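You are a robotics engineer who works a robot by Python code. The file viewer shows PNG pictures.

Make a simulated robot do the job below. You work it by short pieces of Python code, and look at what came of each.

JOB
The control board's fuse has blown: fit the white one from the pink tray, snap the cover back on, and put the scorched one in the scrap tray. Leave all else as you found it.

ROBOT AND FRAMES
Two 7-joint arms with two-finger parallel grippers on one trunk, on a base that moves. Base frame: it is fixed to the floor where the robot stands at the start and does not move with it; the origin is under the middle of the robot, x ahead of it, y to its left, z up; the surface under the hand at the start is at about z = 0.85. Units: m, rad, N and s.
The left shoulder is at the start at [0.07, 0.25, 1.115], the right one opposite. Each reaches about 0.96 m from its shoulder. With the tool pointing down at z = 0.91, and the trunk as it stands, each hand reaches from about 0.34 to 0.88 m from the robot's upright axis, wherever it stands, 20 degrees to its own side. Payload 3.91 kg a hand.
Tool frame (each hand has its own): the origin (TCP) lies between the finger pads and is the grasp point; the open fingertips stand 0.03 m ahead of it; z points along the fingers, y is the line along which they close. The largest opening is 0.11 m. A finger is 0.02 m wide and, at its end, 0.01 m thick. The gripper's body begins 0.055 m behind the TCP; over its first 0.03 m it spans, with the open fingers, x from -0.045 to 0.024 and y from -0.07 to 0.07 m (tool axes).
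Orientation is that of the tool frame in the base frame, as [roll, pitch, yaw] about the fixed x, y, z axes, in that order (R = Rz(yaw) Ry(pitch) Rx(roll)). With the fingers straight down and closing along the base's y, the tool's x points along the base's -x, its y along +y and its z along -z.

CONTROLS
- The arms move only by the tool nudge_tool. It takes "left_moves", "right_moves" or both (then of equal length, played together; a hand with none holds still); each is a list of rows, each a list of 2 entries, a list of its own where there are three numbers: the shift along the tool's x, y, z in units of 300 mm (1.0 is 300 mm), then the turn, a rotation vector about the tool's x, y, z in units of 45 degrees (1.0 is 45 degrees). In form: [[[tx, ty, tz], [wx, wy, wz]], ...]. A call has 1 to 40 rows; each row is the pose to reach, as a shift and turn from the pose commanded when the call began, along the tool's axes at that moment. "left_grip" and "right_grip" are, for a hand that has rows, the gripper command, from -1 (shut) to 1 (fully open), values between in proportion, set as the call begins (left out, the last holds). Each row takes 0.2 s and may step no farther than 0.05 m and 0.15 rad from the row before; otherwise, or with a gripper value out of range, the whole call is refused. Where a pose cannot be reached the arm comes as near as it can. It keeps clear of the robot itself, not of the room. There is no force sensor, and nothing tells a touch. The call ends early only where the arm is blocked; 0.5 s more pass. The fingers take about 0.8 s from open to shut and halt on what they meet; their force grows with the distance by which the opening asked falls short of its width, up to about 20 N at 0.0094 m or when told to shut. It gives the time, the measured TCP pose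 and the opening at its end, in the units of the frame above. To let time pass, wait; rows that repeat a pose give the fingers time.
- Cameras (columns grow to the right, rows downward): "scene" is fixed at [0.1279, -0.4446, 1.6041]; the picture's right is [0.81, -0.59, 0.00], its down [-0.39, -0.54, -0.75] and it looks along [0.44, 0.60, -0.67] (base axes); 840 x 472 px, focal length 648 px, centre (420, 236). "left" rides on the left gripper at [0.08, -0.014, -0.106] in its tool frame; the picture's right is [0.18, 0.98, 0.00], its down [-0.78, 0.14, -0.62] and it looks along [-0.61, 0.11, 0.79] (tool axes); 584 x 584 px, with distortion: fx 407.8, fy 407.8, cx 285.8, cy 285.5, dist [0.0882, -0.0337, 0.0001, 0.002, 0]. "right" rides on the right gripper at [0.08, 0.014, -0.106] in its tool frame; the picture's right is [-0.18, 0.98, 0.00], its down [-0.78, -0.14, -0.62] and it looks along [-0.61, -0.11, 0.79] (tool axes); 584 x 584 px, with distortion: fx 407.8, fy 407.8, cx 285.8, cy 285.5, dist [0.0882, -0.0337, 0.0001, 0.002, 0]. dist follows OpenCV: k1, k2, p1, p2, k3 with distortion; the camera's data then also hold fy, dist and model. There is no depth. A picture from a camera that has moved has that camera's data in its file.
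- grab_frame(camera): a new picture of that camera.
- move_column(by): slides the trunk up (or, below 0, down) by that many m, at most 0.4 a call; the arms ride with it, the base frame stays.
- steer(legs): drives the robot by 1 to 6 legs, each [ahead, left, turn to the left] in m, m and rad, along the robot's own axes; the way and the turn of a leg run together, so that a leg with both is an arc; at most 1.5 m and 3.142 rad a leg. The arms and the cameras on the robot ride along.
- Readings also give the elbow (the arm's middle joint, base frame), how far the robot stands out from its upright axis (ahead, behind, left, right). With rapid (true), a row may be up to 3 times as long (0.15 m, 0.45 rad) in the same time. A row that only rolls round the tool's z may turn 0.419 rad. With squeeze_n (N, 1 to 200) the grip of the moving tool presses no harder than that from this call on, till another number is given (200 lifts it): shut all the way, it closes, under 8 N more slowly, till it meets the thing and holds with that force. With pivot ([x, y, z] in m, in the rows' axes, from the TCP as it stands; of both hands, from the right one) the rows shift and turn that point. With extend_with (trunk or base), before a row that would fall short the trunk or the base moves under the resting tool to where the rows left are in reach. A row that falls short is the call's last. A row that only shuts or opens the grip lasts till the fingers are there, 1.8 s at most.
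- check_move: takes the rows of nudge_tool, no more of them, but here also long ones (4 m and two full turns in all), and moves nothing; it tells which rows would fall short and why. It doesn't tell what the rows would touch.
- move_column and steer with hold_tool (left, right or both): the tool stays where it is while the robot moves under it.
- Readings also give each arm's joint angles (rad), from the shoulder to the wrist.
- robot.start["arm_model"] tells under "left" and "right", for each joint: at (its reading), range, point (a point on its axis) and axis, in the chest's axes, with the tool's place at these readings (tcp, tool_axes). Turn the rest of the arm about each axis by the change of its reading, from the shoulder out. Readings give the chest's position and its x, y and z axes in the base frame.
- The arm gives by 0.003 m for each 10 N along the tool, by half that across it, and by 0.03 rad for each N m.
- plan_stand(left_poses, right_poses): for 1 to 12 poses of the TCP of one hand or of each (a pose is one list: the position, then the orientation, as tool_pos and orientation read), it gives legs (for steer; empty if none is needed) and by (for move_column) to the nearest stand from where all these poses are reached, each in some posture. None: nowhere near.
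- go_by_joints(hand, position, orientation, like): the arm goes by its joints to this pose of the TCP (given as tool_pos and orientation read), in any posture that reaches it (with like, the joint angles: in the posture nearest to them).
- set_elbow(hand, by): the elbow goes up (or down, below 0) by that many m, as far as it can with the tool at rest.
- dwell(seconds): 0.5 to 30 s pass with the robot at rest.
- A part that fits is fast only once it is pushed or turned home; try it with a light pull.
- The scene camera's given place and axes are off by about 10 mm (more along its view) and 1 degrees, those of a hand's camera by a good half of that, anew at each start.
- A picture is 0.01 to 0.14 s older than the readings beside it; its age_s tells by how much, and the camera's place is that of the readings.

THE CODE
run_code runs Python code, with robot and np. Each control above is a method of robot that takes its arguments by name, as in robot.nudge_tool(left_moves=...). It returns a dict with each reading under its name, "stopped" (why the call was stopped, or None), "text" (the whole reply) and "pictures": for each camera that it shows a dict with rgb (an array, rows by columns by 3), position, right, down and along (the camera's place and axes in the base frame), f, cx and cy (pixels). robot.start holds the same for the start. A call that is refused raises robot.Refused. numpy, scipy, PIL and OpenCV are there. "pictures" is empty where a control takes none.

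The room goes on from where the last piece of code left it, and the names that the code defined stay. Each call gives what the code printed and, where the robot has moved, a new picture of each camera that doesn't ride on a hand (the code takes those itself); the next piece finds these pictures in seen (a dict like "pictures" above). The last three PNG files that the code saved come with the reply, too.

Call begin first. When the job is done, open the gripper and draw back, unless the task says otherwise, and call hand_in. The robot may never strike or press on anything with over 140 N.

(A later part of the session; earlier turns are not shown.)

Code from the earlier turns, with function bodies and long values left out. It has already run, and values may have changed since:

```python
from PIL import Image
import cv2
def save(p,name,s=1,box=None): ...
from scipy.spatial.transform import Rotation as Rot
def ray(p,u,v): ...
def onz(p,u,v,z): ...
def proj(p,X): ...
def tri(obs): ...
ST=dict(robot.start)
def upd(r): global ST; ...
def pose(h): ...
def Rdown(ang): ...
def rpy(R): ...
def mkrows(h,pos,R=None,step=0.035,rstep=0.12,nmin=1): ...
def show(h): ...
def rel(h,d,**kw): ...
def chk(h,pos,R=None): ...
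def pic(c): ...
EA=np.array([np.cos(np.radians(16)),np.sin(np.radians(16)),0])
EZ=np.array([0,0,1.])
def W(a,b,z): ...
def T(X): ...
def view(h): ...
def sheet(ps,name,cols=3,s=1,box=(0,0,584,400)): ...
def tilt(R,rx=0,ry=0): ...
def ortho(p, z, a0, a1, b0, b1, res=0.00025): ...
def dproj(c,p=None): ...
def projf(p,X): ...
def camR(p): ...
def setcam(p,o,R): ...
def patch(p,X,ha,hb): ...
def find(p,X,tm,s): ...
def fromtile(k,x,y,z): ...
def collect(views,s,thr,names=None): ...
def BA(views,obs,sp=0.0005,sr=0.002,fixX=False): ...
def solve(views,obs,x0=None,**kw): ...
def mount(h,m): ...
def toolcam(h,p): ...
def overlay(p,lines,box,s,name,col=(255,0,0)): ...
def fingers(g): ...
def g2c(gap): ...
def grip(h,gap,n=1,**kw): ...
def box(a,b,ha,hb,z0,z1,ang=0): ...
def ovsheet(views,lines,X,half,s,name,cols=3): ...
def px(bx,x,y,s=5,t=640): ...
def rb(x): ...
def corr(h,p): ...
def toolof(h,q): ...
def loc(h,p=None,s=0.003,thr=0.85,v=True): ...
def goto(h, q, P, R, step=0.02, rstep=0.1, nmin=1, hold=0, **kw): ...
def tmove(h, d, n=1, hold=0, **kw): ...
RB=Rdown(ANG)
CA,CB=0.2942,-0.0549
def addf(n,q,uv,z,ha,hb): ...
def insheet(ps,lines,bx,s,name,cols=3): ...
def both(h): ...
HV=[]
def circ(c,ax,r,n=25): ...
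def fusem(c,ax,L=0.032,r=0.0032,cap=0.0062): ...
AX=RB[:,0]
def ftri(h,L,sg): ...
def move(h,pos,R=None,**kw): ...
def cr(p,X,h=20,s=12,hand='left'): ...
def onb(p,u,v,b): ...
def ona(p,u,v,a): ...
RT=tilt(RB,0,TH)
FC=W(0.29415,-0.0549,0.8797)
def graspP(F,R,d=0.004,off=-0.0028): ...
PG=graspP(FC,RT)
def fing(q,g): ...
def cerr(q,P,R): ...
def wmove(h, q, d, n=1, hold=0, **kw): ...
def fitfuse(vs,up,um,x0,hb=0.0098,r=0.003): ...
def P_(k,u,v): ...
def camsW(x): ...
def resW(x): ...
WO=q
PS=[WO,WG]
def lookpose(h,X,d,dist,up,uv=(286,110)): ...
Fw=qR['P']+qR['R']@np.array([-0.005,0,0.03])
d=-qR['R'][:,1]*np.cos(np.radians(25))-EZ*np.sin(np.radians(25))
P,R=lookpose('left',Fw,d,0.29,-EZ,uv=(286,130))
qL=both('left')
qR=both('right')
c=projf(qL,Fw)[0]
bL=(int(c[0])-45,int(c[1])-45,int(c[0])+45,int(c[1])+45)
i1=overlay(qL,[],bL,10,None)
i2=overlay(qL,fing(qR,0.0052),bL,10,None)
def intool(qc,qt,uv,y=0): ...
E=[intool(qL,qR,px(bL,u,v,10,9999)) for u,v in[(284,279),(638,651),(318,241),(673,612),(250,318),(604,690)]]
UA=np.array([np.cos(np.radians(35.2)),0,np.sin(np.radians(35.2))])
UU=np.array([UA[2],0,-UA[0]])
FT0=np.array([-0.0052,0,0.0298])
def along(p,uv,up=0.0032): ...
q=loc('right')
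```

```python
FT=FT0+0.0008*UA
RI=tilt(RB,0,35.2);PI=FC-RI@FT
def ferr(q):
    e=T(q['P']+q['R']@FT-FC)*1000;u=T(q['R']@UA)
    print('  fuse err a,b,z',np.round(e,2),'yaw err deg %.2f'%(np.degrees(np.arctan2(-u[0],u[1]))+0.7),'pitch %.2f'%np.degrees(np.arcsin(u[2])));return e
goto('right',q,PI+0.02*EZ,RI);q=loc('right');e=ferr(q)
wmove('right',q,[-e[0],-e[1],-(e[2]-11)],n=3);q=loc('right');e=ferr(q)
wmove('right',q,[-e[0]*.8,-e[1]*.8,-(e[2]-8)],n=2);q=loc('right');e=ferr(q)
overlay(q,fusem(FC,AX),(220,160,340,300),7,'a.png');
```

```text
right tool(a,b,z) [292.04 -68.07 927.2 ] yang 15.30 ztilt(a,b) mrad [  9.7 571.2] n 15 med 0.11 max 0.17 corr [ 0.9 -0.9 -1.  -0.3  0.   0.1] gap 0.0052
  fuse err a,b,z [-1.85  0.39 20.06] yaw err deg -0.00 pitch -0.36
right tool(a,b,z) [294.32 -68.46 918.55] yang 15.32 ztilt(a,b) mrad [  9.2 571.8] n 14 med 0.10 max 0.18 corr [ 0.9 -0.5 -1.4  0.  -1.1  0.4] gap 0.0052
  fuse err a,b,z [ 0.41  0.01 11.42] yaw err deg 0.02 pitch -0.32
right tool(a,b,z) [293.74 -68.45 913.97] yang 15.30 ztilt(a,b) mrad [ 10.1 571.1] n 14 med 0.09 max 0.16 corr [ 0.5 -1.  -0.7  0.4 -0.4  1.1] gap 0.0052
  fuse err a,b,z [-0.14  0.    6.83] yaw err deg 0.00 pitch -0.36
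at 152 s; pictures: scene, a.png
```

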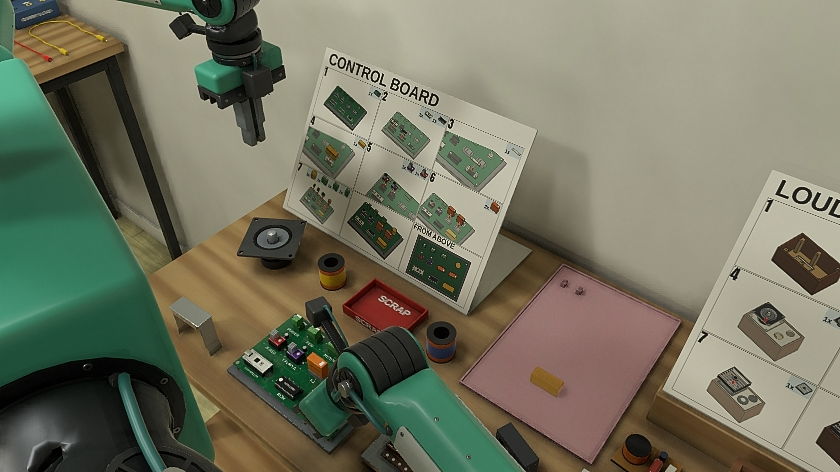

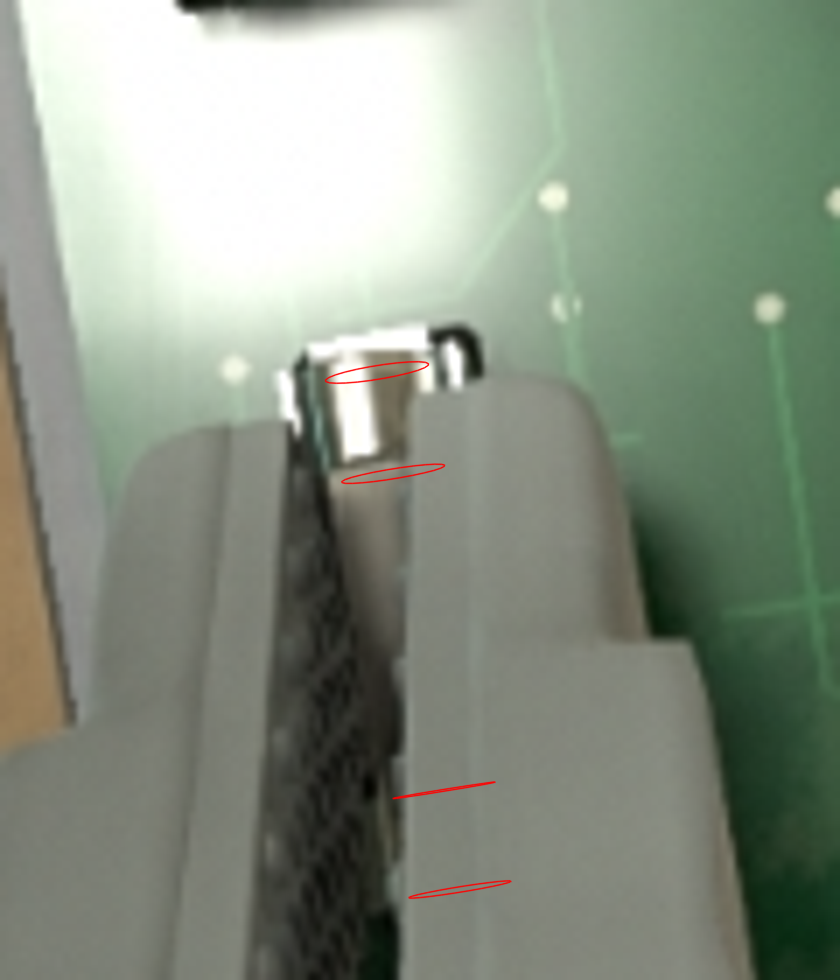

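```python
PS=[q];cz=e[2]
for i in range(3):
    k=0.6
    wmove('right',q,[-e[0]*k,-e[1]*k,-1.6],n=2);cz-=1.6;q=loc('right',v=False);print('cmd z %.1f'%cz,'gap',ST['right_finger_gap'],end='');e=ferr(q);PS.append(q)
insheet(PS,fusem(FC,AX),(245,190,315,260),7,'a.png',cols=4)
```

```text
cmd z 5.2 gap 0.0052  fuse err a,b,z [-0.67  0.02  5.34] yaw err deg 0.01 pitch -0.33
cmd z 3.6 gap 0.0052  fuse err a,b,z [ 0.1  -0.17  4.11] yaw err deg 0.02 pitch -0.34
cmd z 2.0 gap 0.0052  fuse err a,b,z [-0.19  0.47  2.2 ] yaw err deg 0.01 pitch -0.29
at 154 s; pictures: scene, a.png
```

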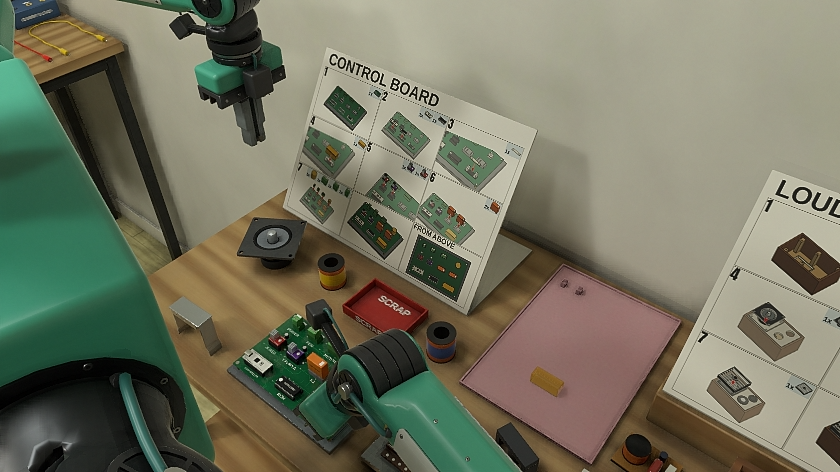

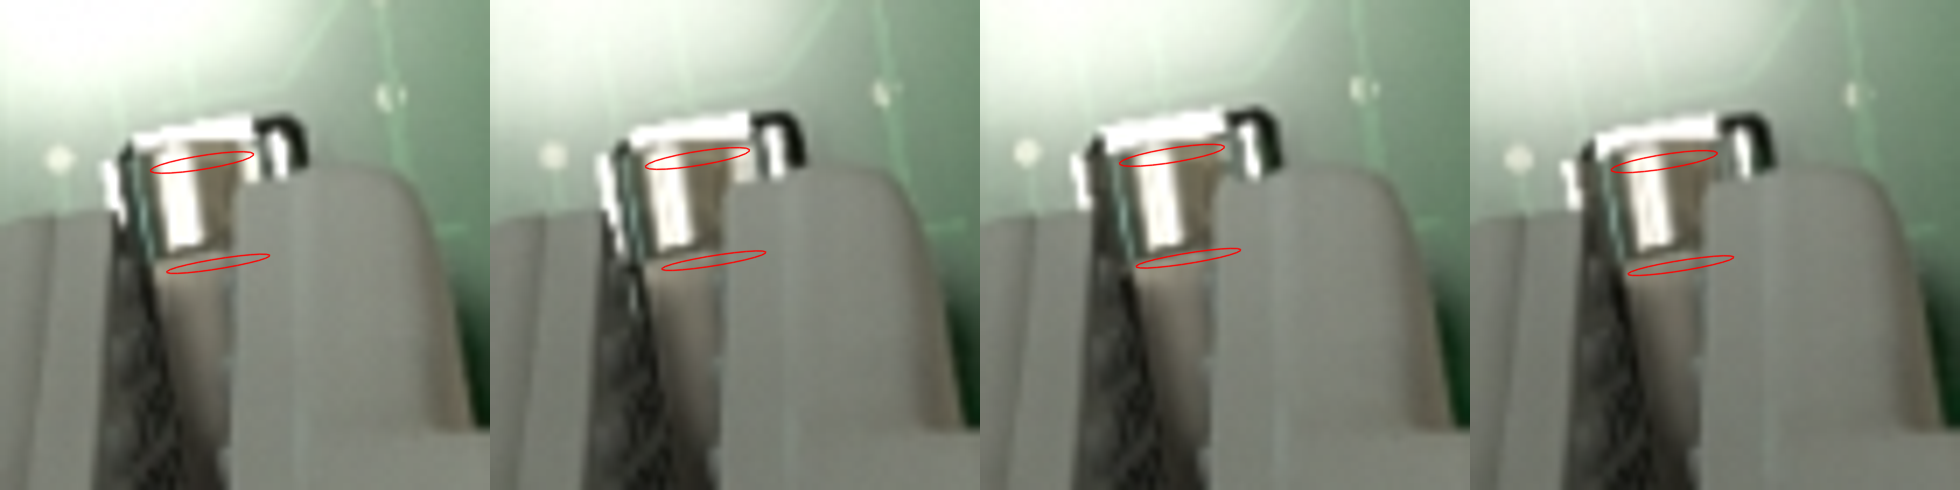

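```python
PS=[q]
for i in range(4):
    wmove('right',q,[0,-0.3 if i==0 else 0,-1.5],n=2);cz-=1.5;q=loc('right',v=False);print('cmd z %.1f'%cz,'gap',ST['right_finger_gap'],end='');e=ferr(q);PS.append(q)
insheet(PS,fusem(FC,AX),(245,190,315,260),7,'a.png',cols=3)
```

```text
cmd z 0.5 gap 0.0052  fuse err a,b,z [-0.1   0.26  2.26] yaw err deg 0.07 pitch -0.22
cmd z -1.0 gap 0.0052  fuse err a,b,z [-0.04 -0.09  2.39] yaw err deg 0.08 pitch -0.06
cmd z -2.5 gap 0.0052  fuse err a,b,z [-0.05 -0.07  2.47] yaw err deg 0.09 pitch 0.05
cmd z -4.0 gap 0.0053  fuse err a,b,z [-0.03 -0.13  2.33] yaw err deg 0.16 pitch 0.40
at 157 s; pictures: scene, a.png
```

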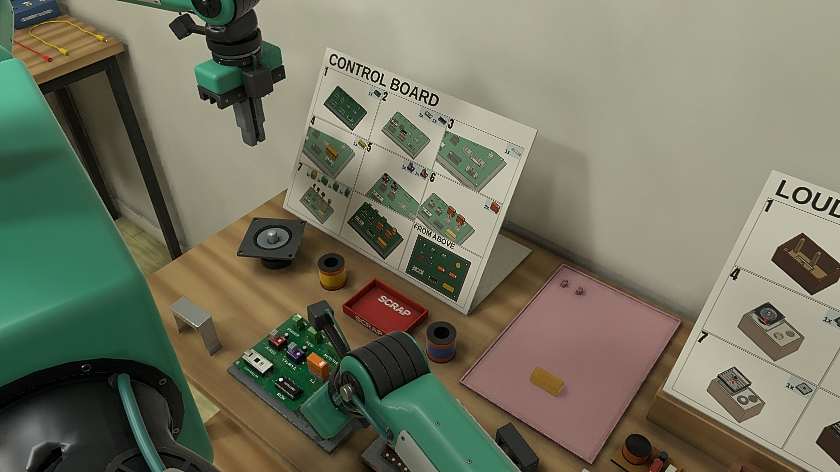

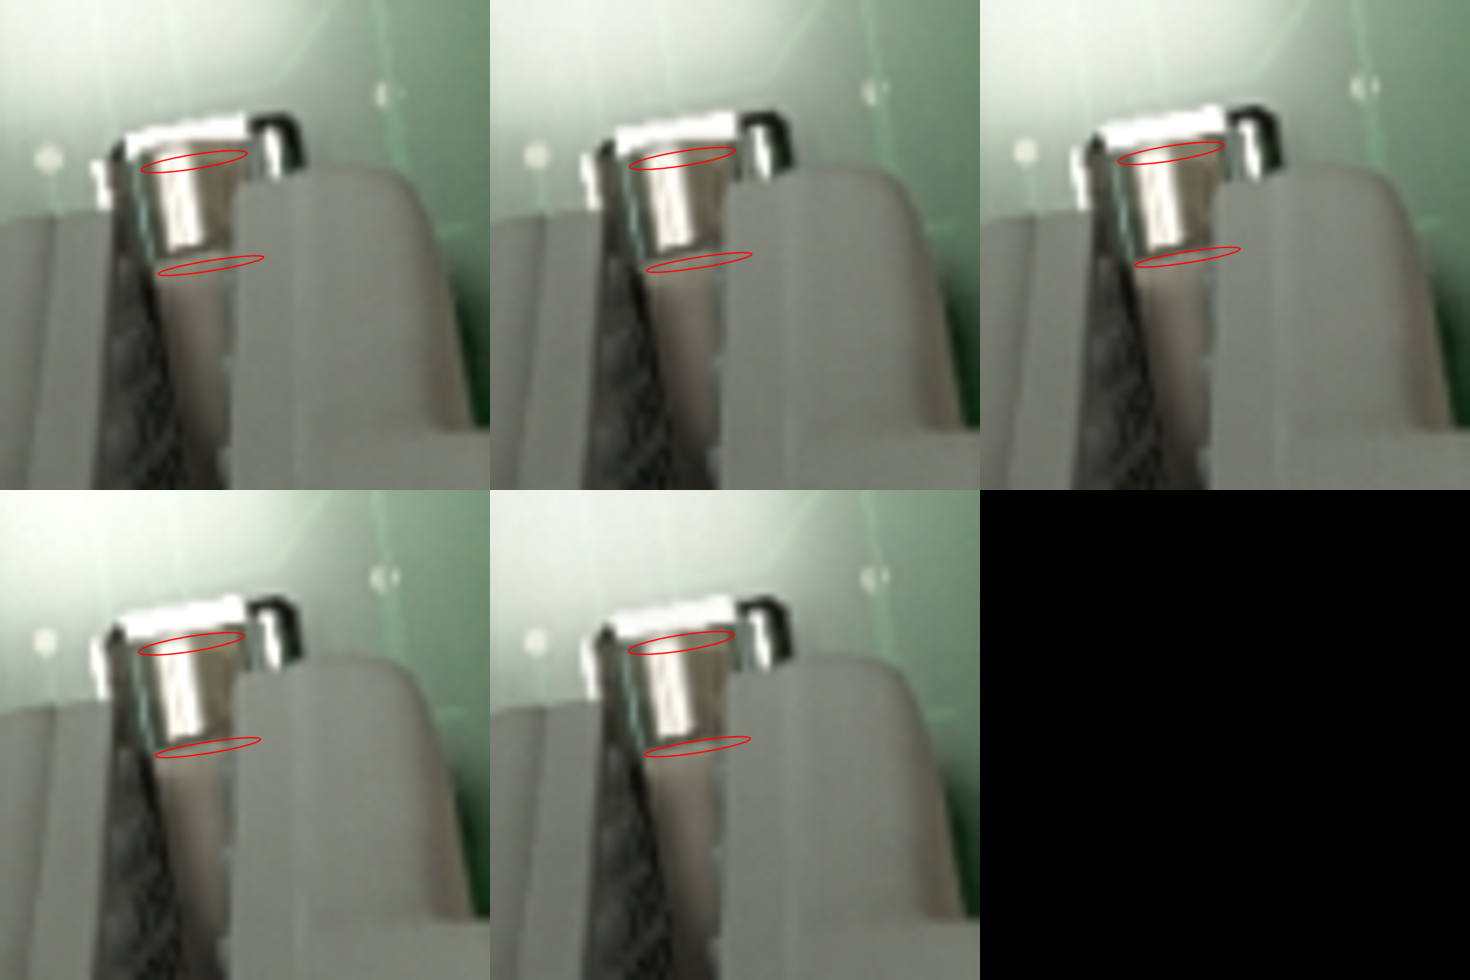

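```python
PS=[q]
for dz in (3,3,1.2,1.0):
    wmove('right',q,[0,0,dz],n=2);cz+=dz;q=loc('right',v=False);print('cmd z %.1f'%cz,'gap',ST['right_finger_gap'],end='');e=ferr(q);PS.append(q)
insheet(PS,fusem(FC,AX),(245,190,315,260),7,'a.png',cols=3)
```

```text
cmd z -1.0 gap 0.0052  fuse err a,b,z [-0.03 -0.09  2.14] yaw err deg 0.16 pitch 0.26
cmd z 2.0 gap 0.0052  fuse err a,b,z [ 0.   -0.22  2.27] yaw err deg 0.15 pitch -0.14
cmd z 3.2 gap 0.0052  fuse err a,b,z [-0.01 -0.21  2.3 ] yaw err deg 0.08 pitch -0.32
cmd z 4.2 gap 0.0052  fuse err a,b,z [0.03 1.02 4.58] yaw err deg 0.15 pitch 0.04
at 160 s; pictures: scene, a.png
```

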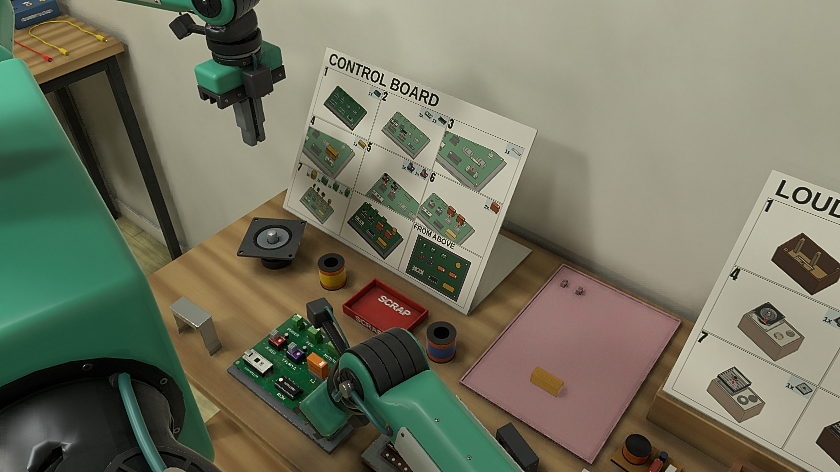

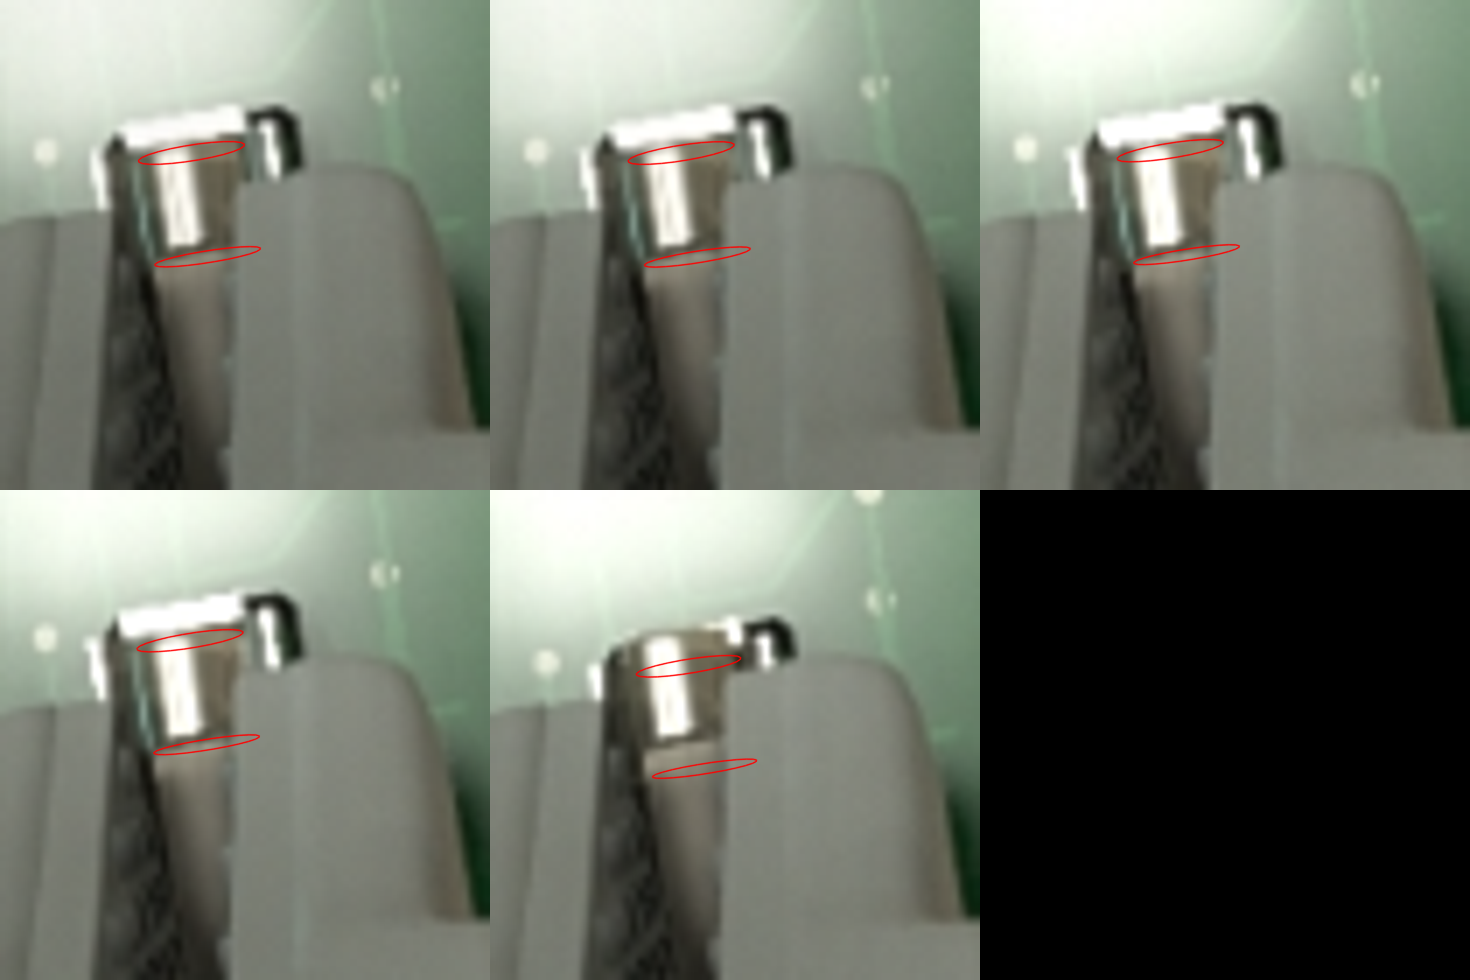

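```python
wmove('right',q,[0,-0.9,0.5],n=2);cz+=0.5;q=loc('right',v=False);print('cmd z %.1f'%cz,end='');e=ferr(q)
for i in range(3):
    if abs(e[1])<0.4: break
    wmove('right',q,[0,-e[1]*0.7,0],n=1);q=loc('right',v=False);e=ferr(q)
PS=[q]
if abs(e[1])<0.45:
  for dz in (1.2,1.2,1.2,2,2,2):
    wmove('right',q,[0,0,-dz],n=2);cz-=dz;q=loc('right',v=False);print('cmd z %.1f'%cz,'gap',ST['right_finger_gap'],end='');e=ferr(q);PS.append(q)
insheet(PS,fusem(FC,AX),(245,190,315,260),7,'a.png',cols=4)
```

```text
cmd z 4.7  fuse err a,b,z [ 0.63 -0.77  3.81] yaw err deg 0.10 pitch -0.18
  fuse err a,b,z [ 0.83 -0.67  3.76] yaw err deg 0.11 pitch -0.18
  fuse err a,b,z [0.55 0.01 3.23] yaw err deg 0.12 pitch -0.17
cmd z 3.5 gap 0.0052  fuse err a,b,z [0.53 0.07 2.54] yaw err deg 0.14 pitch -0.13
cmd z 2.3 gap 0.0052  fuse err a,b,z [0.55 0.1  1.83] yaw err deg 0.14 pitch -0.13
cmd z 1.1 gap 0.0052  fuse err a,b,z [0.57 0.16 1.63] yaw err deg 0.14 pitch 0.03
cmd z -0.9 gap 0.0052  fuse err a,b,z [0.57 0.25 1.51] yaw err deg 0.16 pitch 0.20
cmd z -2.9 gap 0.0052  fuse err a,b,z [0.56 0.35 1.47] yaw err deg 0.16 pitch 0.30
cmd z -4.9 gap 0.0054  fuse err a,b,z [0.57 0.5  0.89] yaw err deg 0.17 pitch 0.47
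at 165 s; pictures: scene, a.png
```

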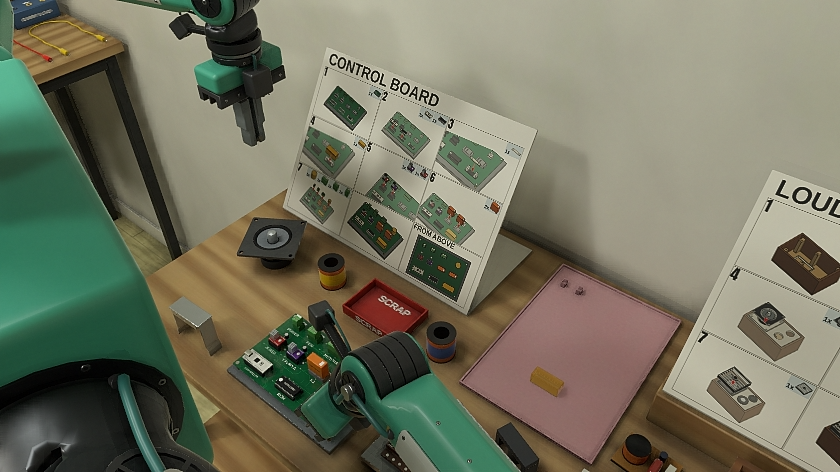

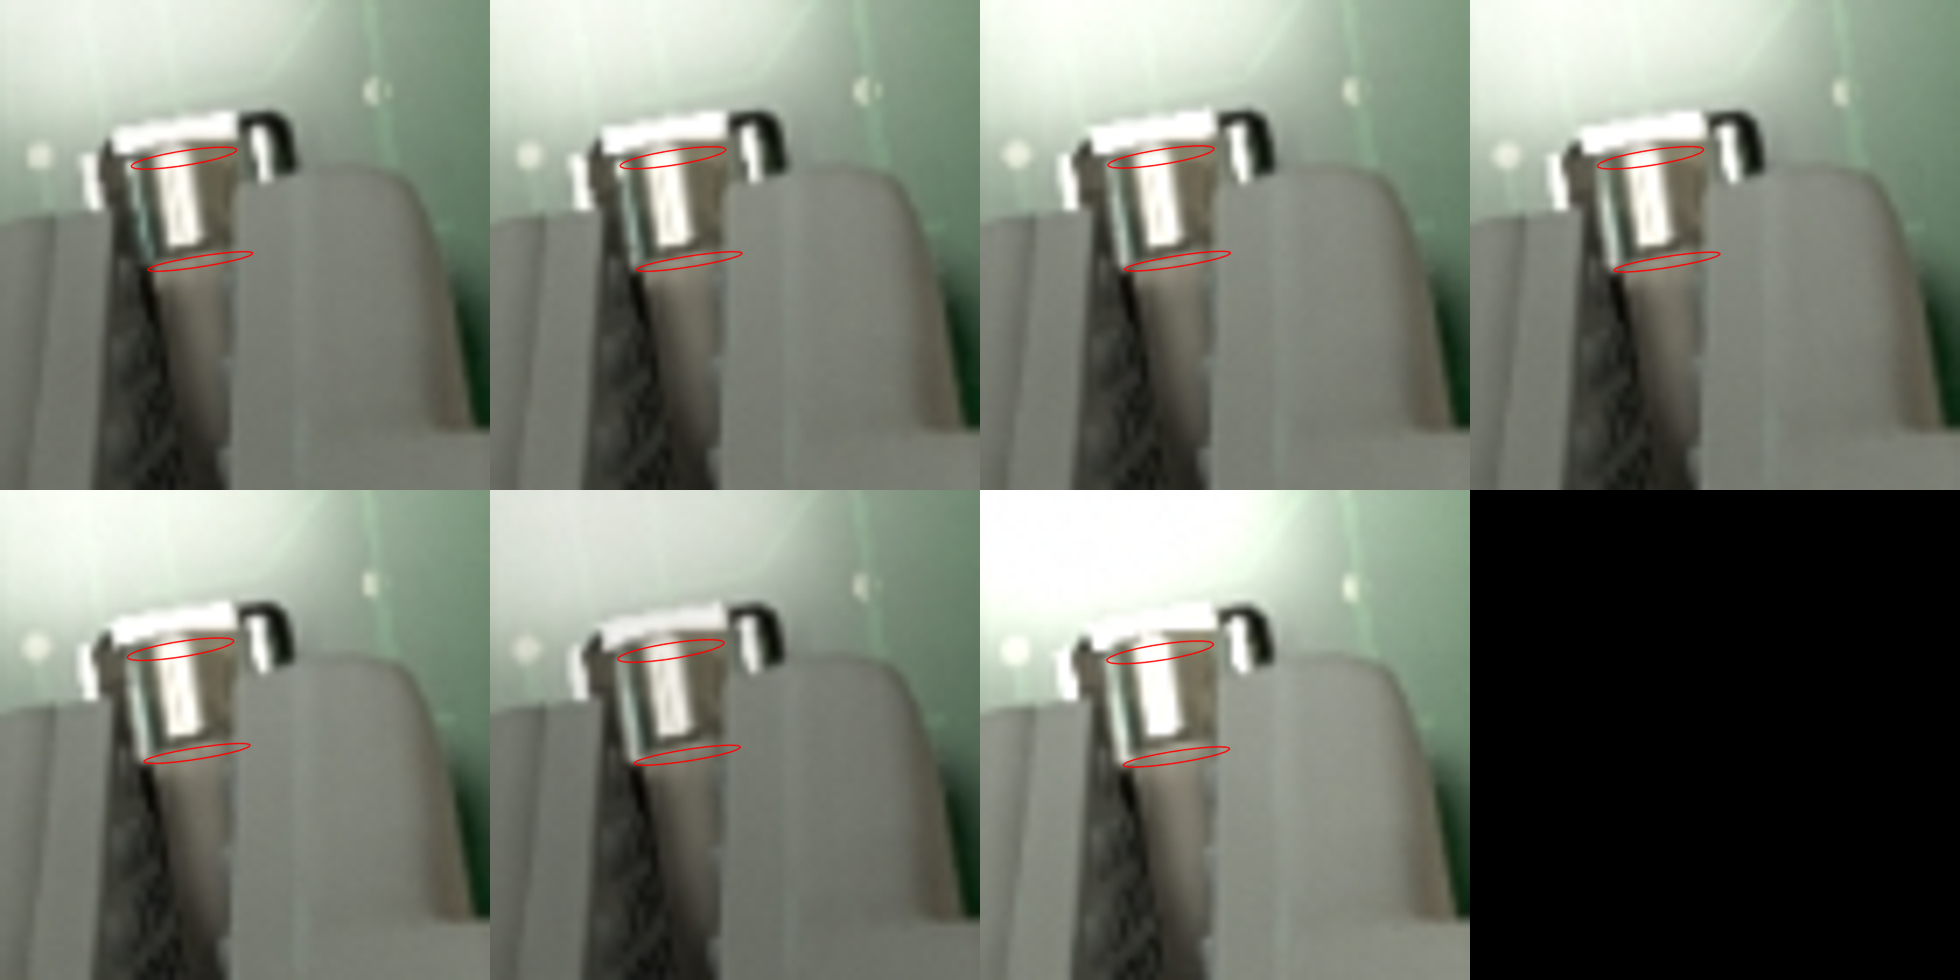

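```python
wmove('right',q,[0,0,5],n=3);cz+=5;q=loc('right',v=False);print('cmd z %.1f'%cz,'gap',ST['right_finger_gap'],end='');e=ferr(q);Q1=q
grip('right',0.02);q=loc('right');Q2=q;ferr(q)
wmove('right',q,[0,0,35],n=3);q=loc('right');Q3=q
grip('right',0.06)
move('right',W(0.294,-0.062,0.95),RB,quiet=True)
HW=[]
for (a,b,z,R) in [(0.294,-0.062,0.94,RB),(0.29,-0.06,0.945,Rdown(60)),(0.28,-0.052,0.94,Rdown(105.3))]:
    move('right',W(a,b,z),R,quiet=True);HW.append(loc('right'))
ovsheet([Q2]+HW[1:]+[HV[1],HV[2],HV[3]],fusem(FC,AX),W(CA,CB,.878),64,5,'a.png')
ovsheet([Q2]+HW[1:]+[HV[1],HV[2],HV[3]],[],W(CA,CB,.878),64,5,'b.png')
```

```text
cmd z 0.1 gap 0.0052  fuse err a,b,z [0.57 0.47 1.12] yaw err deg 0.14 pitch 0.23
gap 0.0202 None
right tool(a,b,z) [294.87 -68.72 905.56] yang 15.39 ztilt(a,b) mrad [  4.9 576.2] n 14 med 0.12 max 0.21 corr [ 0.3 -1.6  0.3  0.6 -0.4  1.6] gap 0.0202
  fuse err a,b,z [ 0.82 -0.1  -1.49] yaw err deg 0.09 pitch -0.02
right tool(a,b,z) [294.73 -69.09 941.02] yang 15.44 ztilt(a,b) mrad [  5.4 574.8] n 19 med 0.10 max 0.19 corr [-0.7 -0.7  0.2  0.9  0.1 -0.1] gap 0.0202
gap 0.06 None
right tool(a,b,z) [293.61 -62.72 939.42] yang 15.07 ztilt(a,b) mrad [-0.8  0.4] n 16 med 0.11 max 0.25 corr [-0.1  0.1  0.7  0.1 -0.5  0.7] gap 0.06
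right tool(a,b,z) [291.57 -61.17 943.86] yang 60.14 ztilt(a,b) mrad [0.1 4.3] n 16 med 0.11 max 0.26 corr [ 0.4  0.8  0.3  0.3 -0.5  0.1] gap 0.06
right tool(a,b,z) [281.1  -52.03 941.46] yang 105.27 ztilt(a,b) mrad [-3.  -2.9] n 14 med 0.07 max 0.51 corr [-0.6  1.1  0.5  2.  -0.7  1.2] gap 0.06
(211, 185, 339, 313) (223, 129, 351, 257) (212, 164, 340, 292) (200, 130, 328, 258) (219, 130, 347, 258) (208, 166, 336, 294) (211, 185, 339, 313) (223, 129, 351, 257) (212, 164, 340, 292) (200, 130, 328, 258) (219, 130, 347, 258) (208, 166, 336, 294)
at 176 s; pictures: scene, a.png, b.png
```

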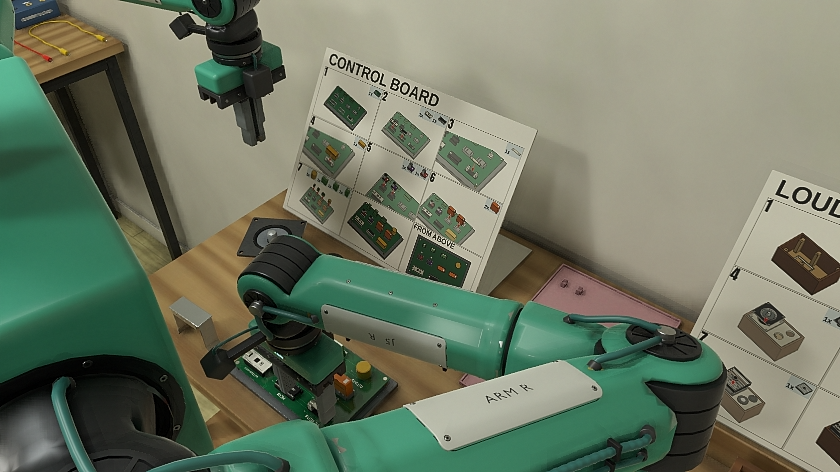

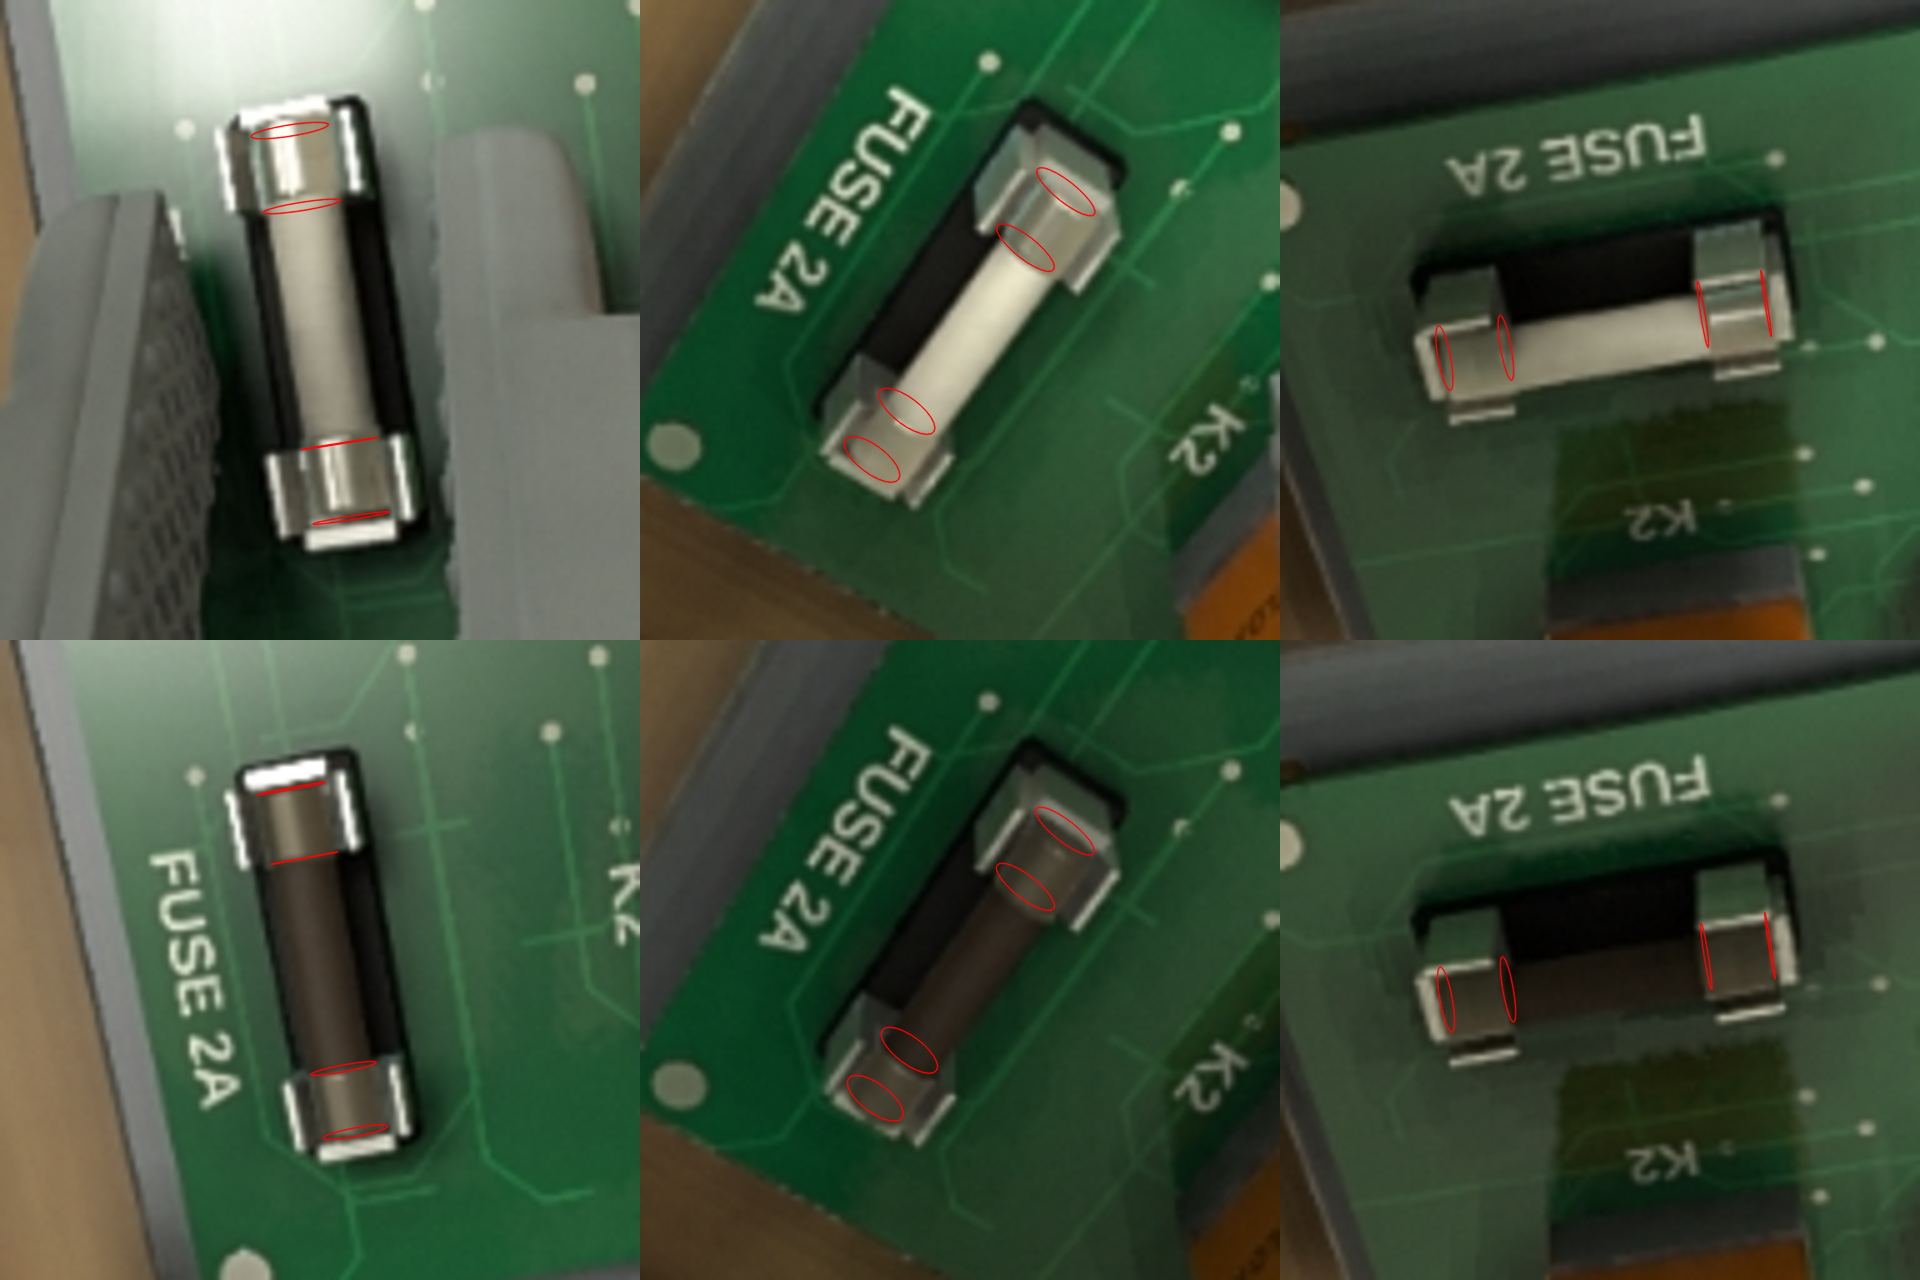

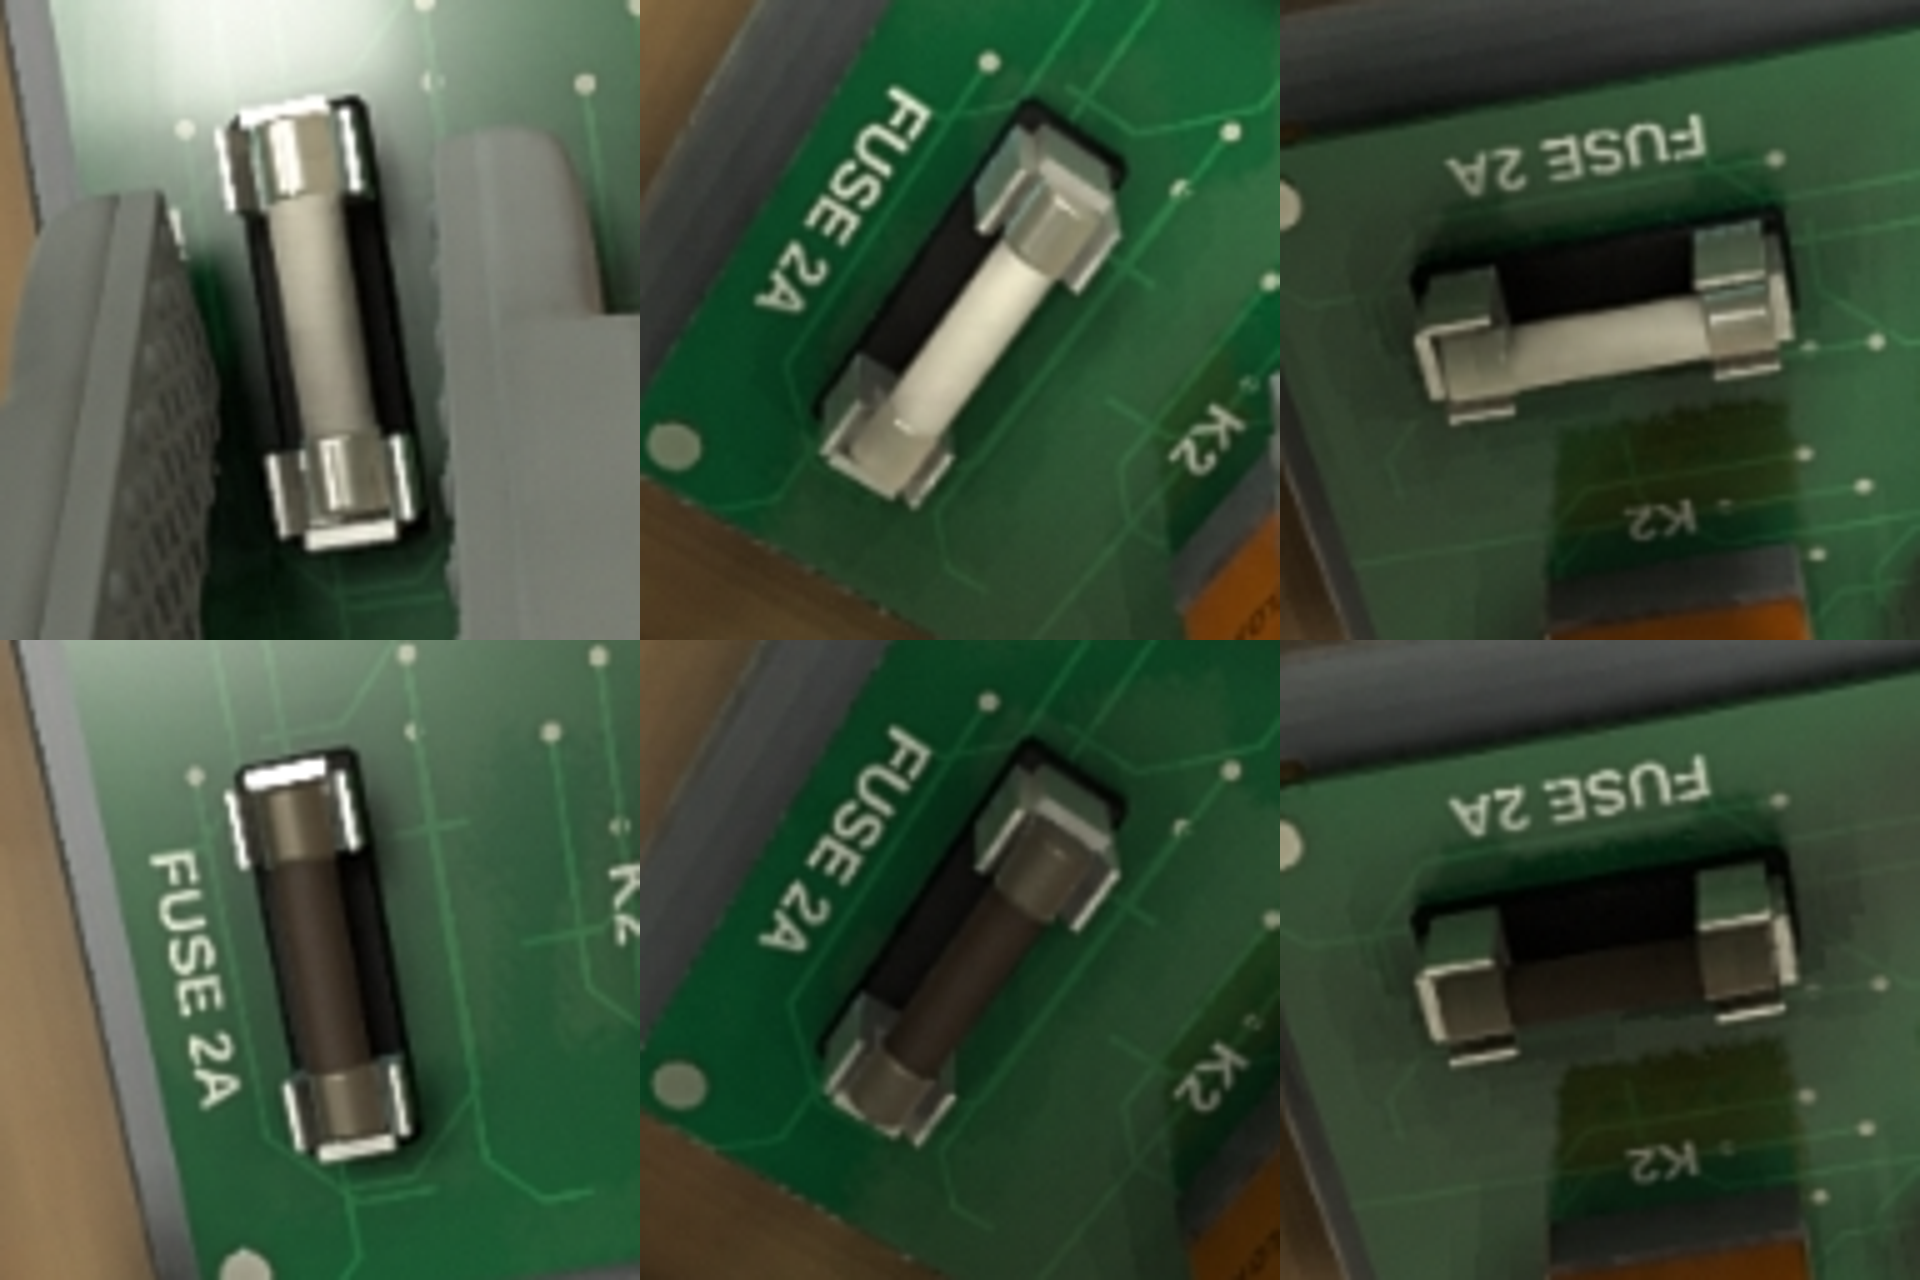

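```python
for (a,b,z,R) in [(0.30,-0.055,0.95,RB),(0.30,-0.055,0.945,Rdown(-35)),(0.30,-0.055,0.945,Rdown(-74.7))]:
    move('right',W(a,b,z),R,quiet=True);HW.append(loc('right'))
def across(p,s=40):
    # picture resampled on the plane through the seat axis, square to the line of sight; 0.05 mm per px
    d=FC-p['position'];d-=AX*(d@AX);d/=np.linalg.norm(d);n=np.cross(AX,d)
    if abs(n[2])>0.2: n*=np.sign(n[2])
    else: n*=np.sign(n@EA)
    ss=np.arange(-400,401)*5e-5;tt=np.arange(180,-181,-1)*5e-5
    S_,T_=np.meshgrid(ss,tt);P=FC+S_.reshape(-1,1)*AX+T_.reshape(-1,1)*n
    uv=projf(p,P).reshape(len(tt),len(ss),2).astype(np.float32)
    return cv2.remap(p['rgb'],uv[...,0],uv[...,1],cv2.INTER_CUBIC),T(n),tt
def mark(im):
    im=(255*(im/255.)**0.7).astype(np.uint8).copy()
    for t in(-64,0,64): im[180+t,::8]=(255,0,0);im[180+t,1::8]=(255,0,0)
    return im
rows=[]
for a,b in[(HV[3],HW[2]),(HV[1],Q3),(HV[5],HW[5])]:
    ia,n,tt=across(a);ib,n2,_=across(b);print(n,n2);rows.append(np.hstack([mark(ia),mark(ib)]))
Image.fromarray(np.vstack(rows)).save('a.png')
```

```text
right tool(a,b,z) [300.93 -54.72 949.17] yang 15.11 ztilt(a,b) mrad [ 2.6 -1.7] n 17 med 0.10 max 0.18 corr [-0.4 -0.3  0.3 -0.1  1.3  0.8] gap 0.06
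right tool(a,b,z) [299.58 -54.98 946.4 ] yang -34.82 ztilt(a,b) mrad [-2.2  3.2] n 13 med 0.13 max 0.24 corr [-1.   0.3 -0.2  0.5  0.8  1.9] gap 0.06
right tool(a,b,z) [300.31 -55.57 945.92] yang -74.58 ztilt(a,b) mrad [-8.9  2.9] n 7 med 0.19 max 0.73 corr [-0.2 -0.1  1.4 -0.8 -0.8 -0.2] gap 0.06
[ 0.8673 -0.0106  0.4977] [ 0.8694 -0.0106  0.4941]
[ 0.9924 -0.0121 -0.1228] [ 0.9947 -0.0122 -0.1023]
[-0.8859  0.0108  0.4637] [-0.885   0.0108  0.4655]
at 182 s; pictures: scene, a.png
```

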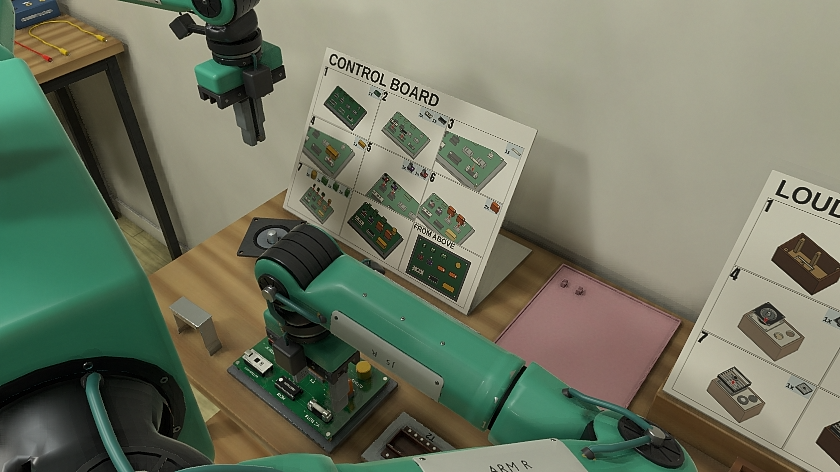

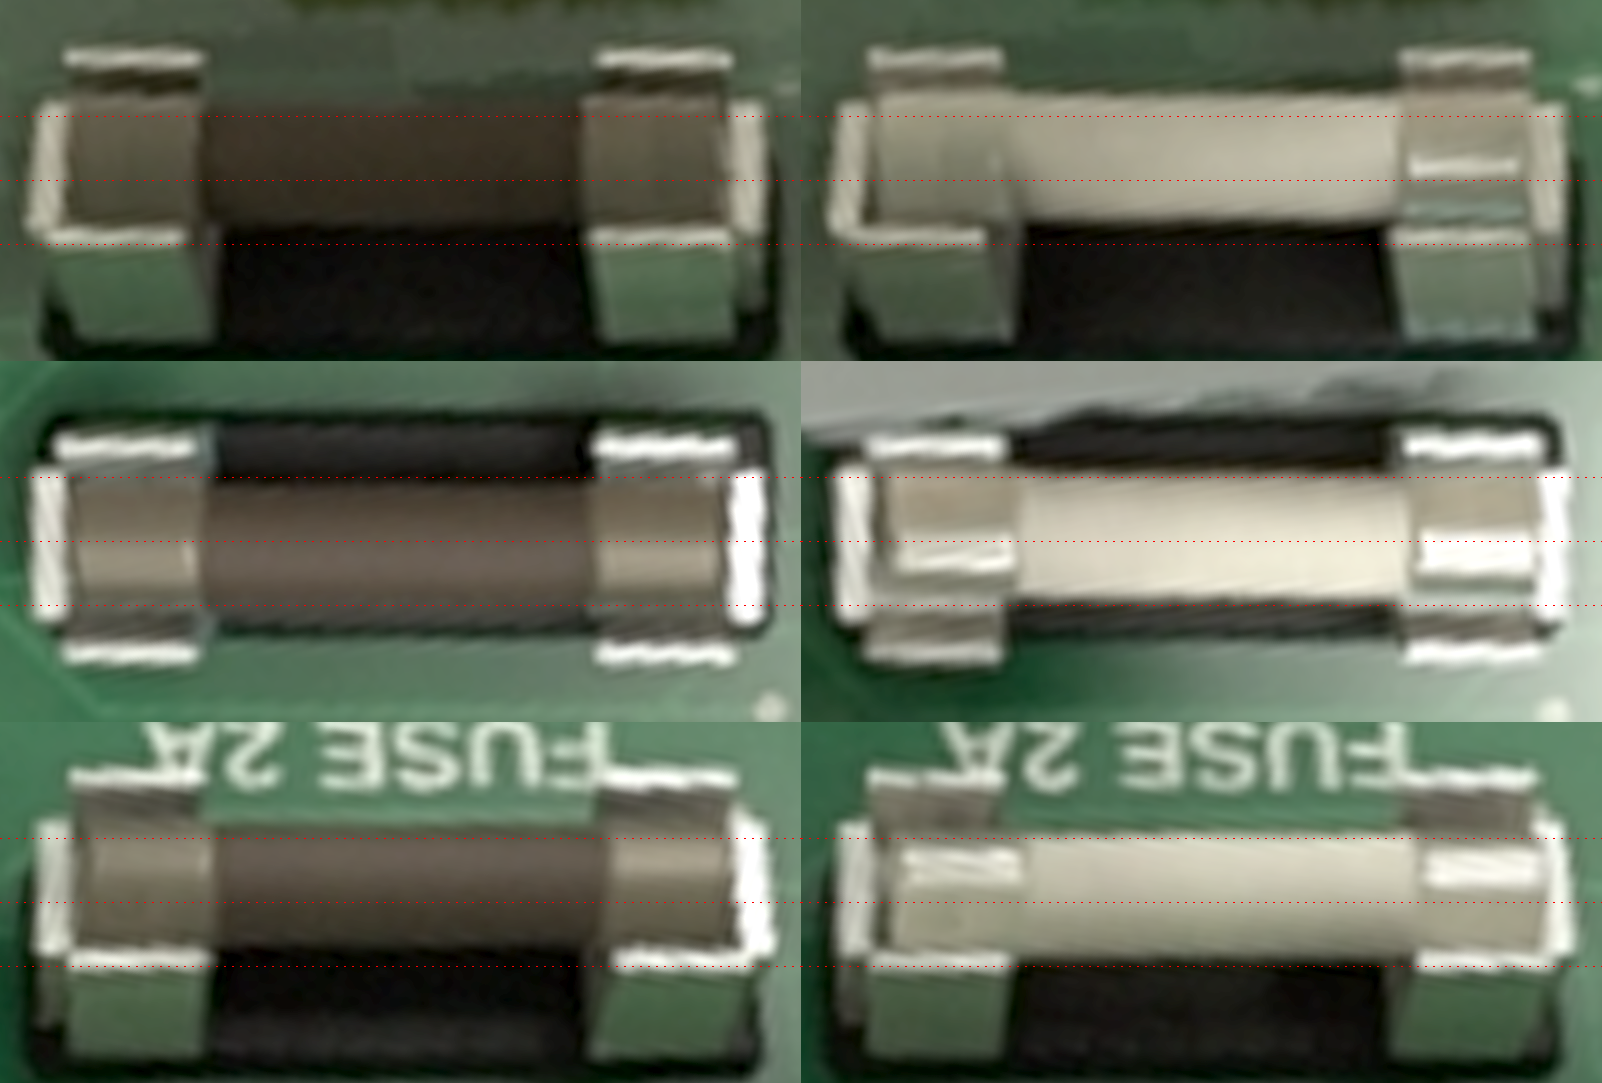

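```python
FC2=FC+W(0.00045,0.0004,0.0015)
move('right',W(0.30,-0.06,0.96),RB,quiet=True)
move('right',W(0.295,-0.072,0.945),RT,grip=g2c(0.018))
PG2=graspP(FC2,RT)
q=loc('right');goto('right',q,PG2+0.012*EZ,RT);q=loc('right',v=False);e=cerr(q,PG2,RT)
wmove('right',q,[-e[0],-e[1],-(e[2]-5)],n=2);q=loc('right',v=False);e=cerr(q,PG2,RT)
wmove('right',q,[-e[0]*.7,-e[1]*.7,-e[2]],n=2);q=loc('right',v=False);e=cerr(q,PG2,RT)
for i in range(3):
    if abs(e[0])<0.4 and abs(e[1])<0.9: break
    wmove('right',q,[-e[0]*.7,-e[1]*.7,0]);q=loc('right',v=False);e=cerr(q,PG2,RT)
T0=q
overlay(q,fusem(FC2,AX),(220,160,340,300),7,'a.png');
```

```text
right pos [0.3043 0.0118 0.9447] yang 14.86 z [-0.1461  0.5548 -0.8191] gap 0.018 j [1.11, 0.609, -1.686, 2.321, -2.044, 0.951, -0.115] stopped None
right tool(a,b,z) [295.62 -74.35 944.78] yang 14.90 ztilt(a,b) mrad [ 12.5 573. ] n 18 med 0.09 max 0.21 corr [ 1.  -0.7 -0.3  0.3 -0.9  1.8] gap 0.018
corner err a,b,z mm [-1.02  0.68 12.17] rot mrad [-0.8 -0.3  2.6]
corner err a,b,z mm [ 0.42 -0.77  3.86] rot mrad [-1.7  0.2  1.4]
corner err a,b,z mm [0.66 0.24 0.99] rot mrad [-1.2 -0.6  1.6]
corner err a,b,z mm [0.57 0.36 1.11] rot mrad [-1.2 -0.4  1.6]
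corner err a,b,z mm [-0.42  0.49  1.41] rot mrad [-0.8 -0.7  1.5]
corner err a,b,z mm [-0.47  0.48  1.37] rot mrad [-1.  -0.9  1.4]
at 191 s; pictures: scene, a.png
```

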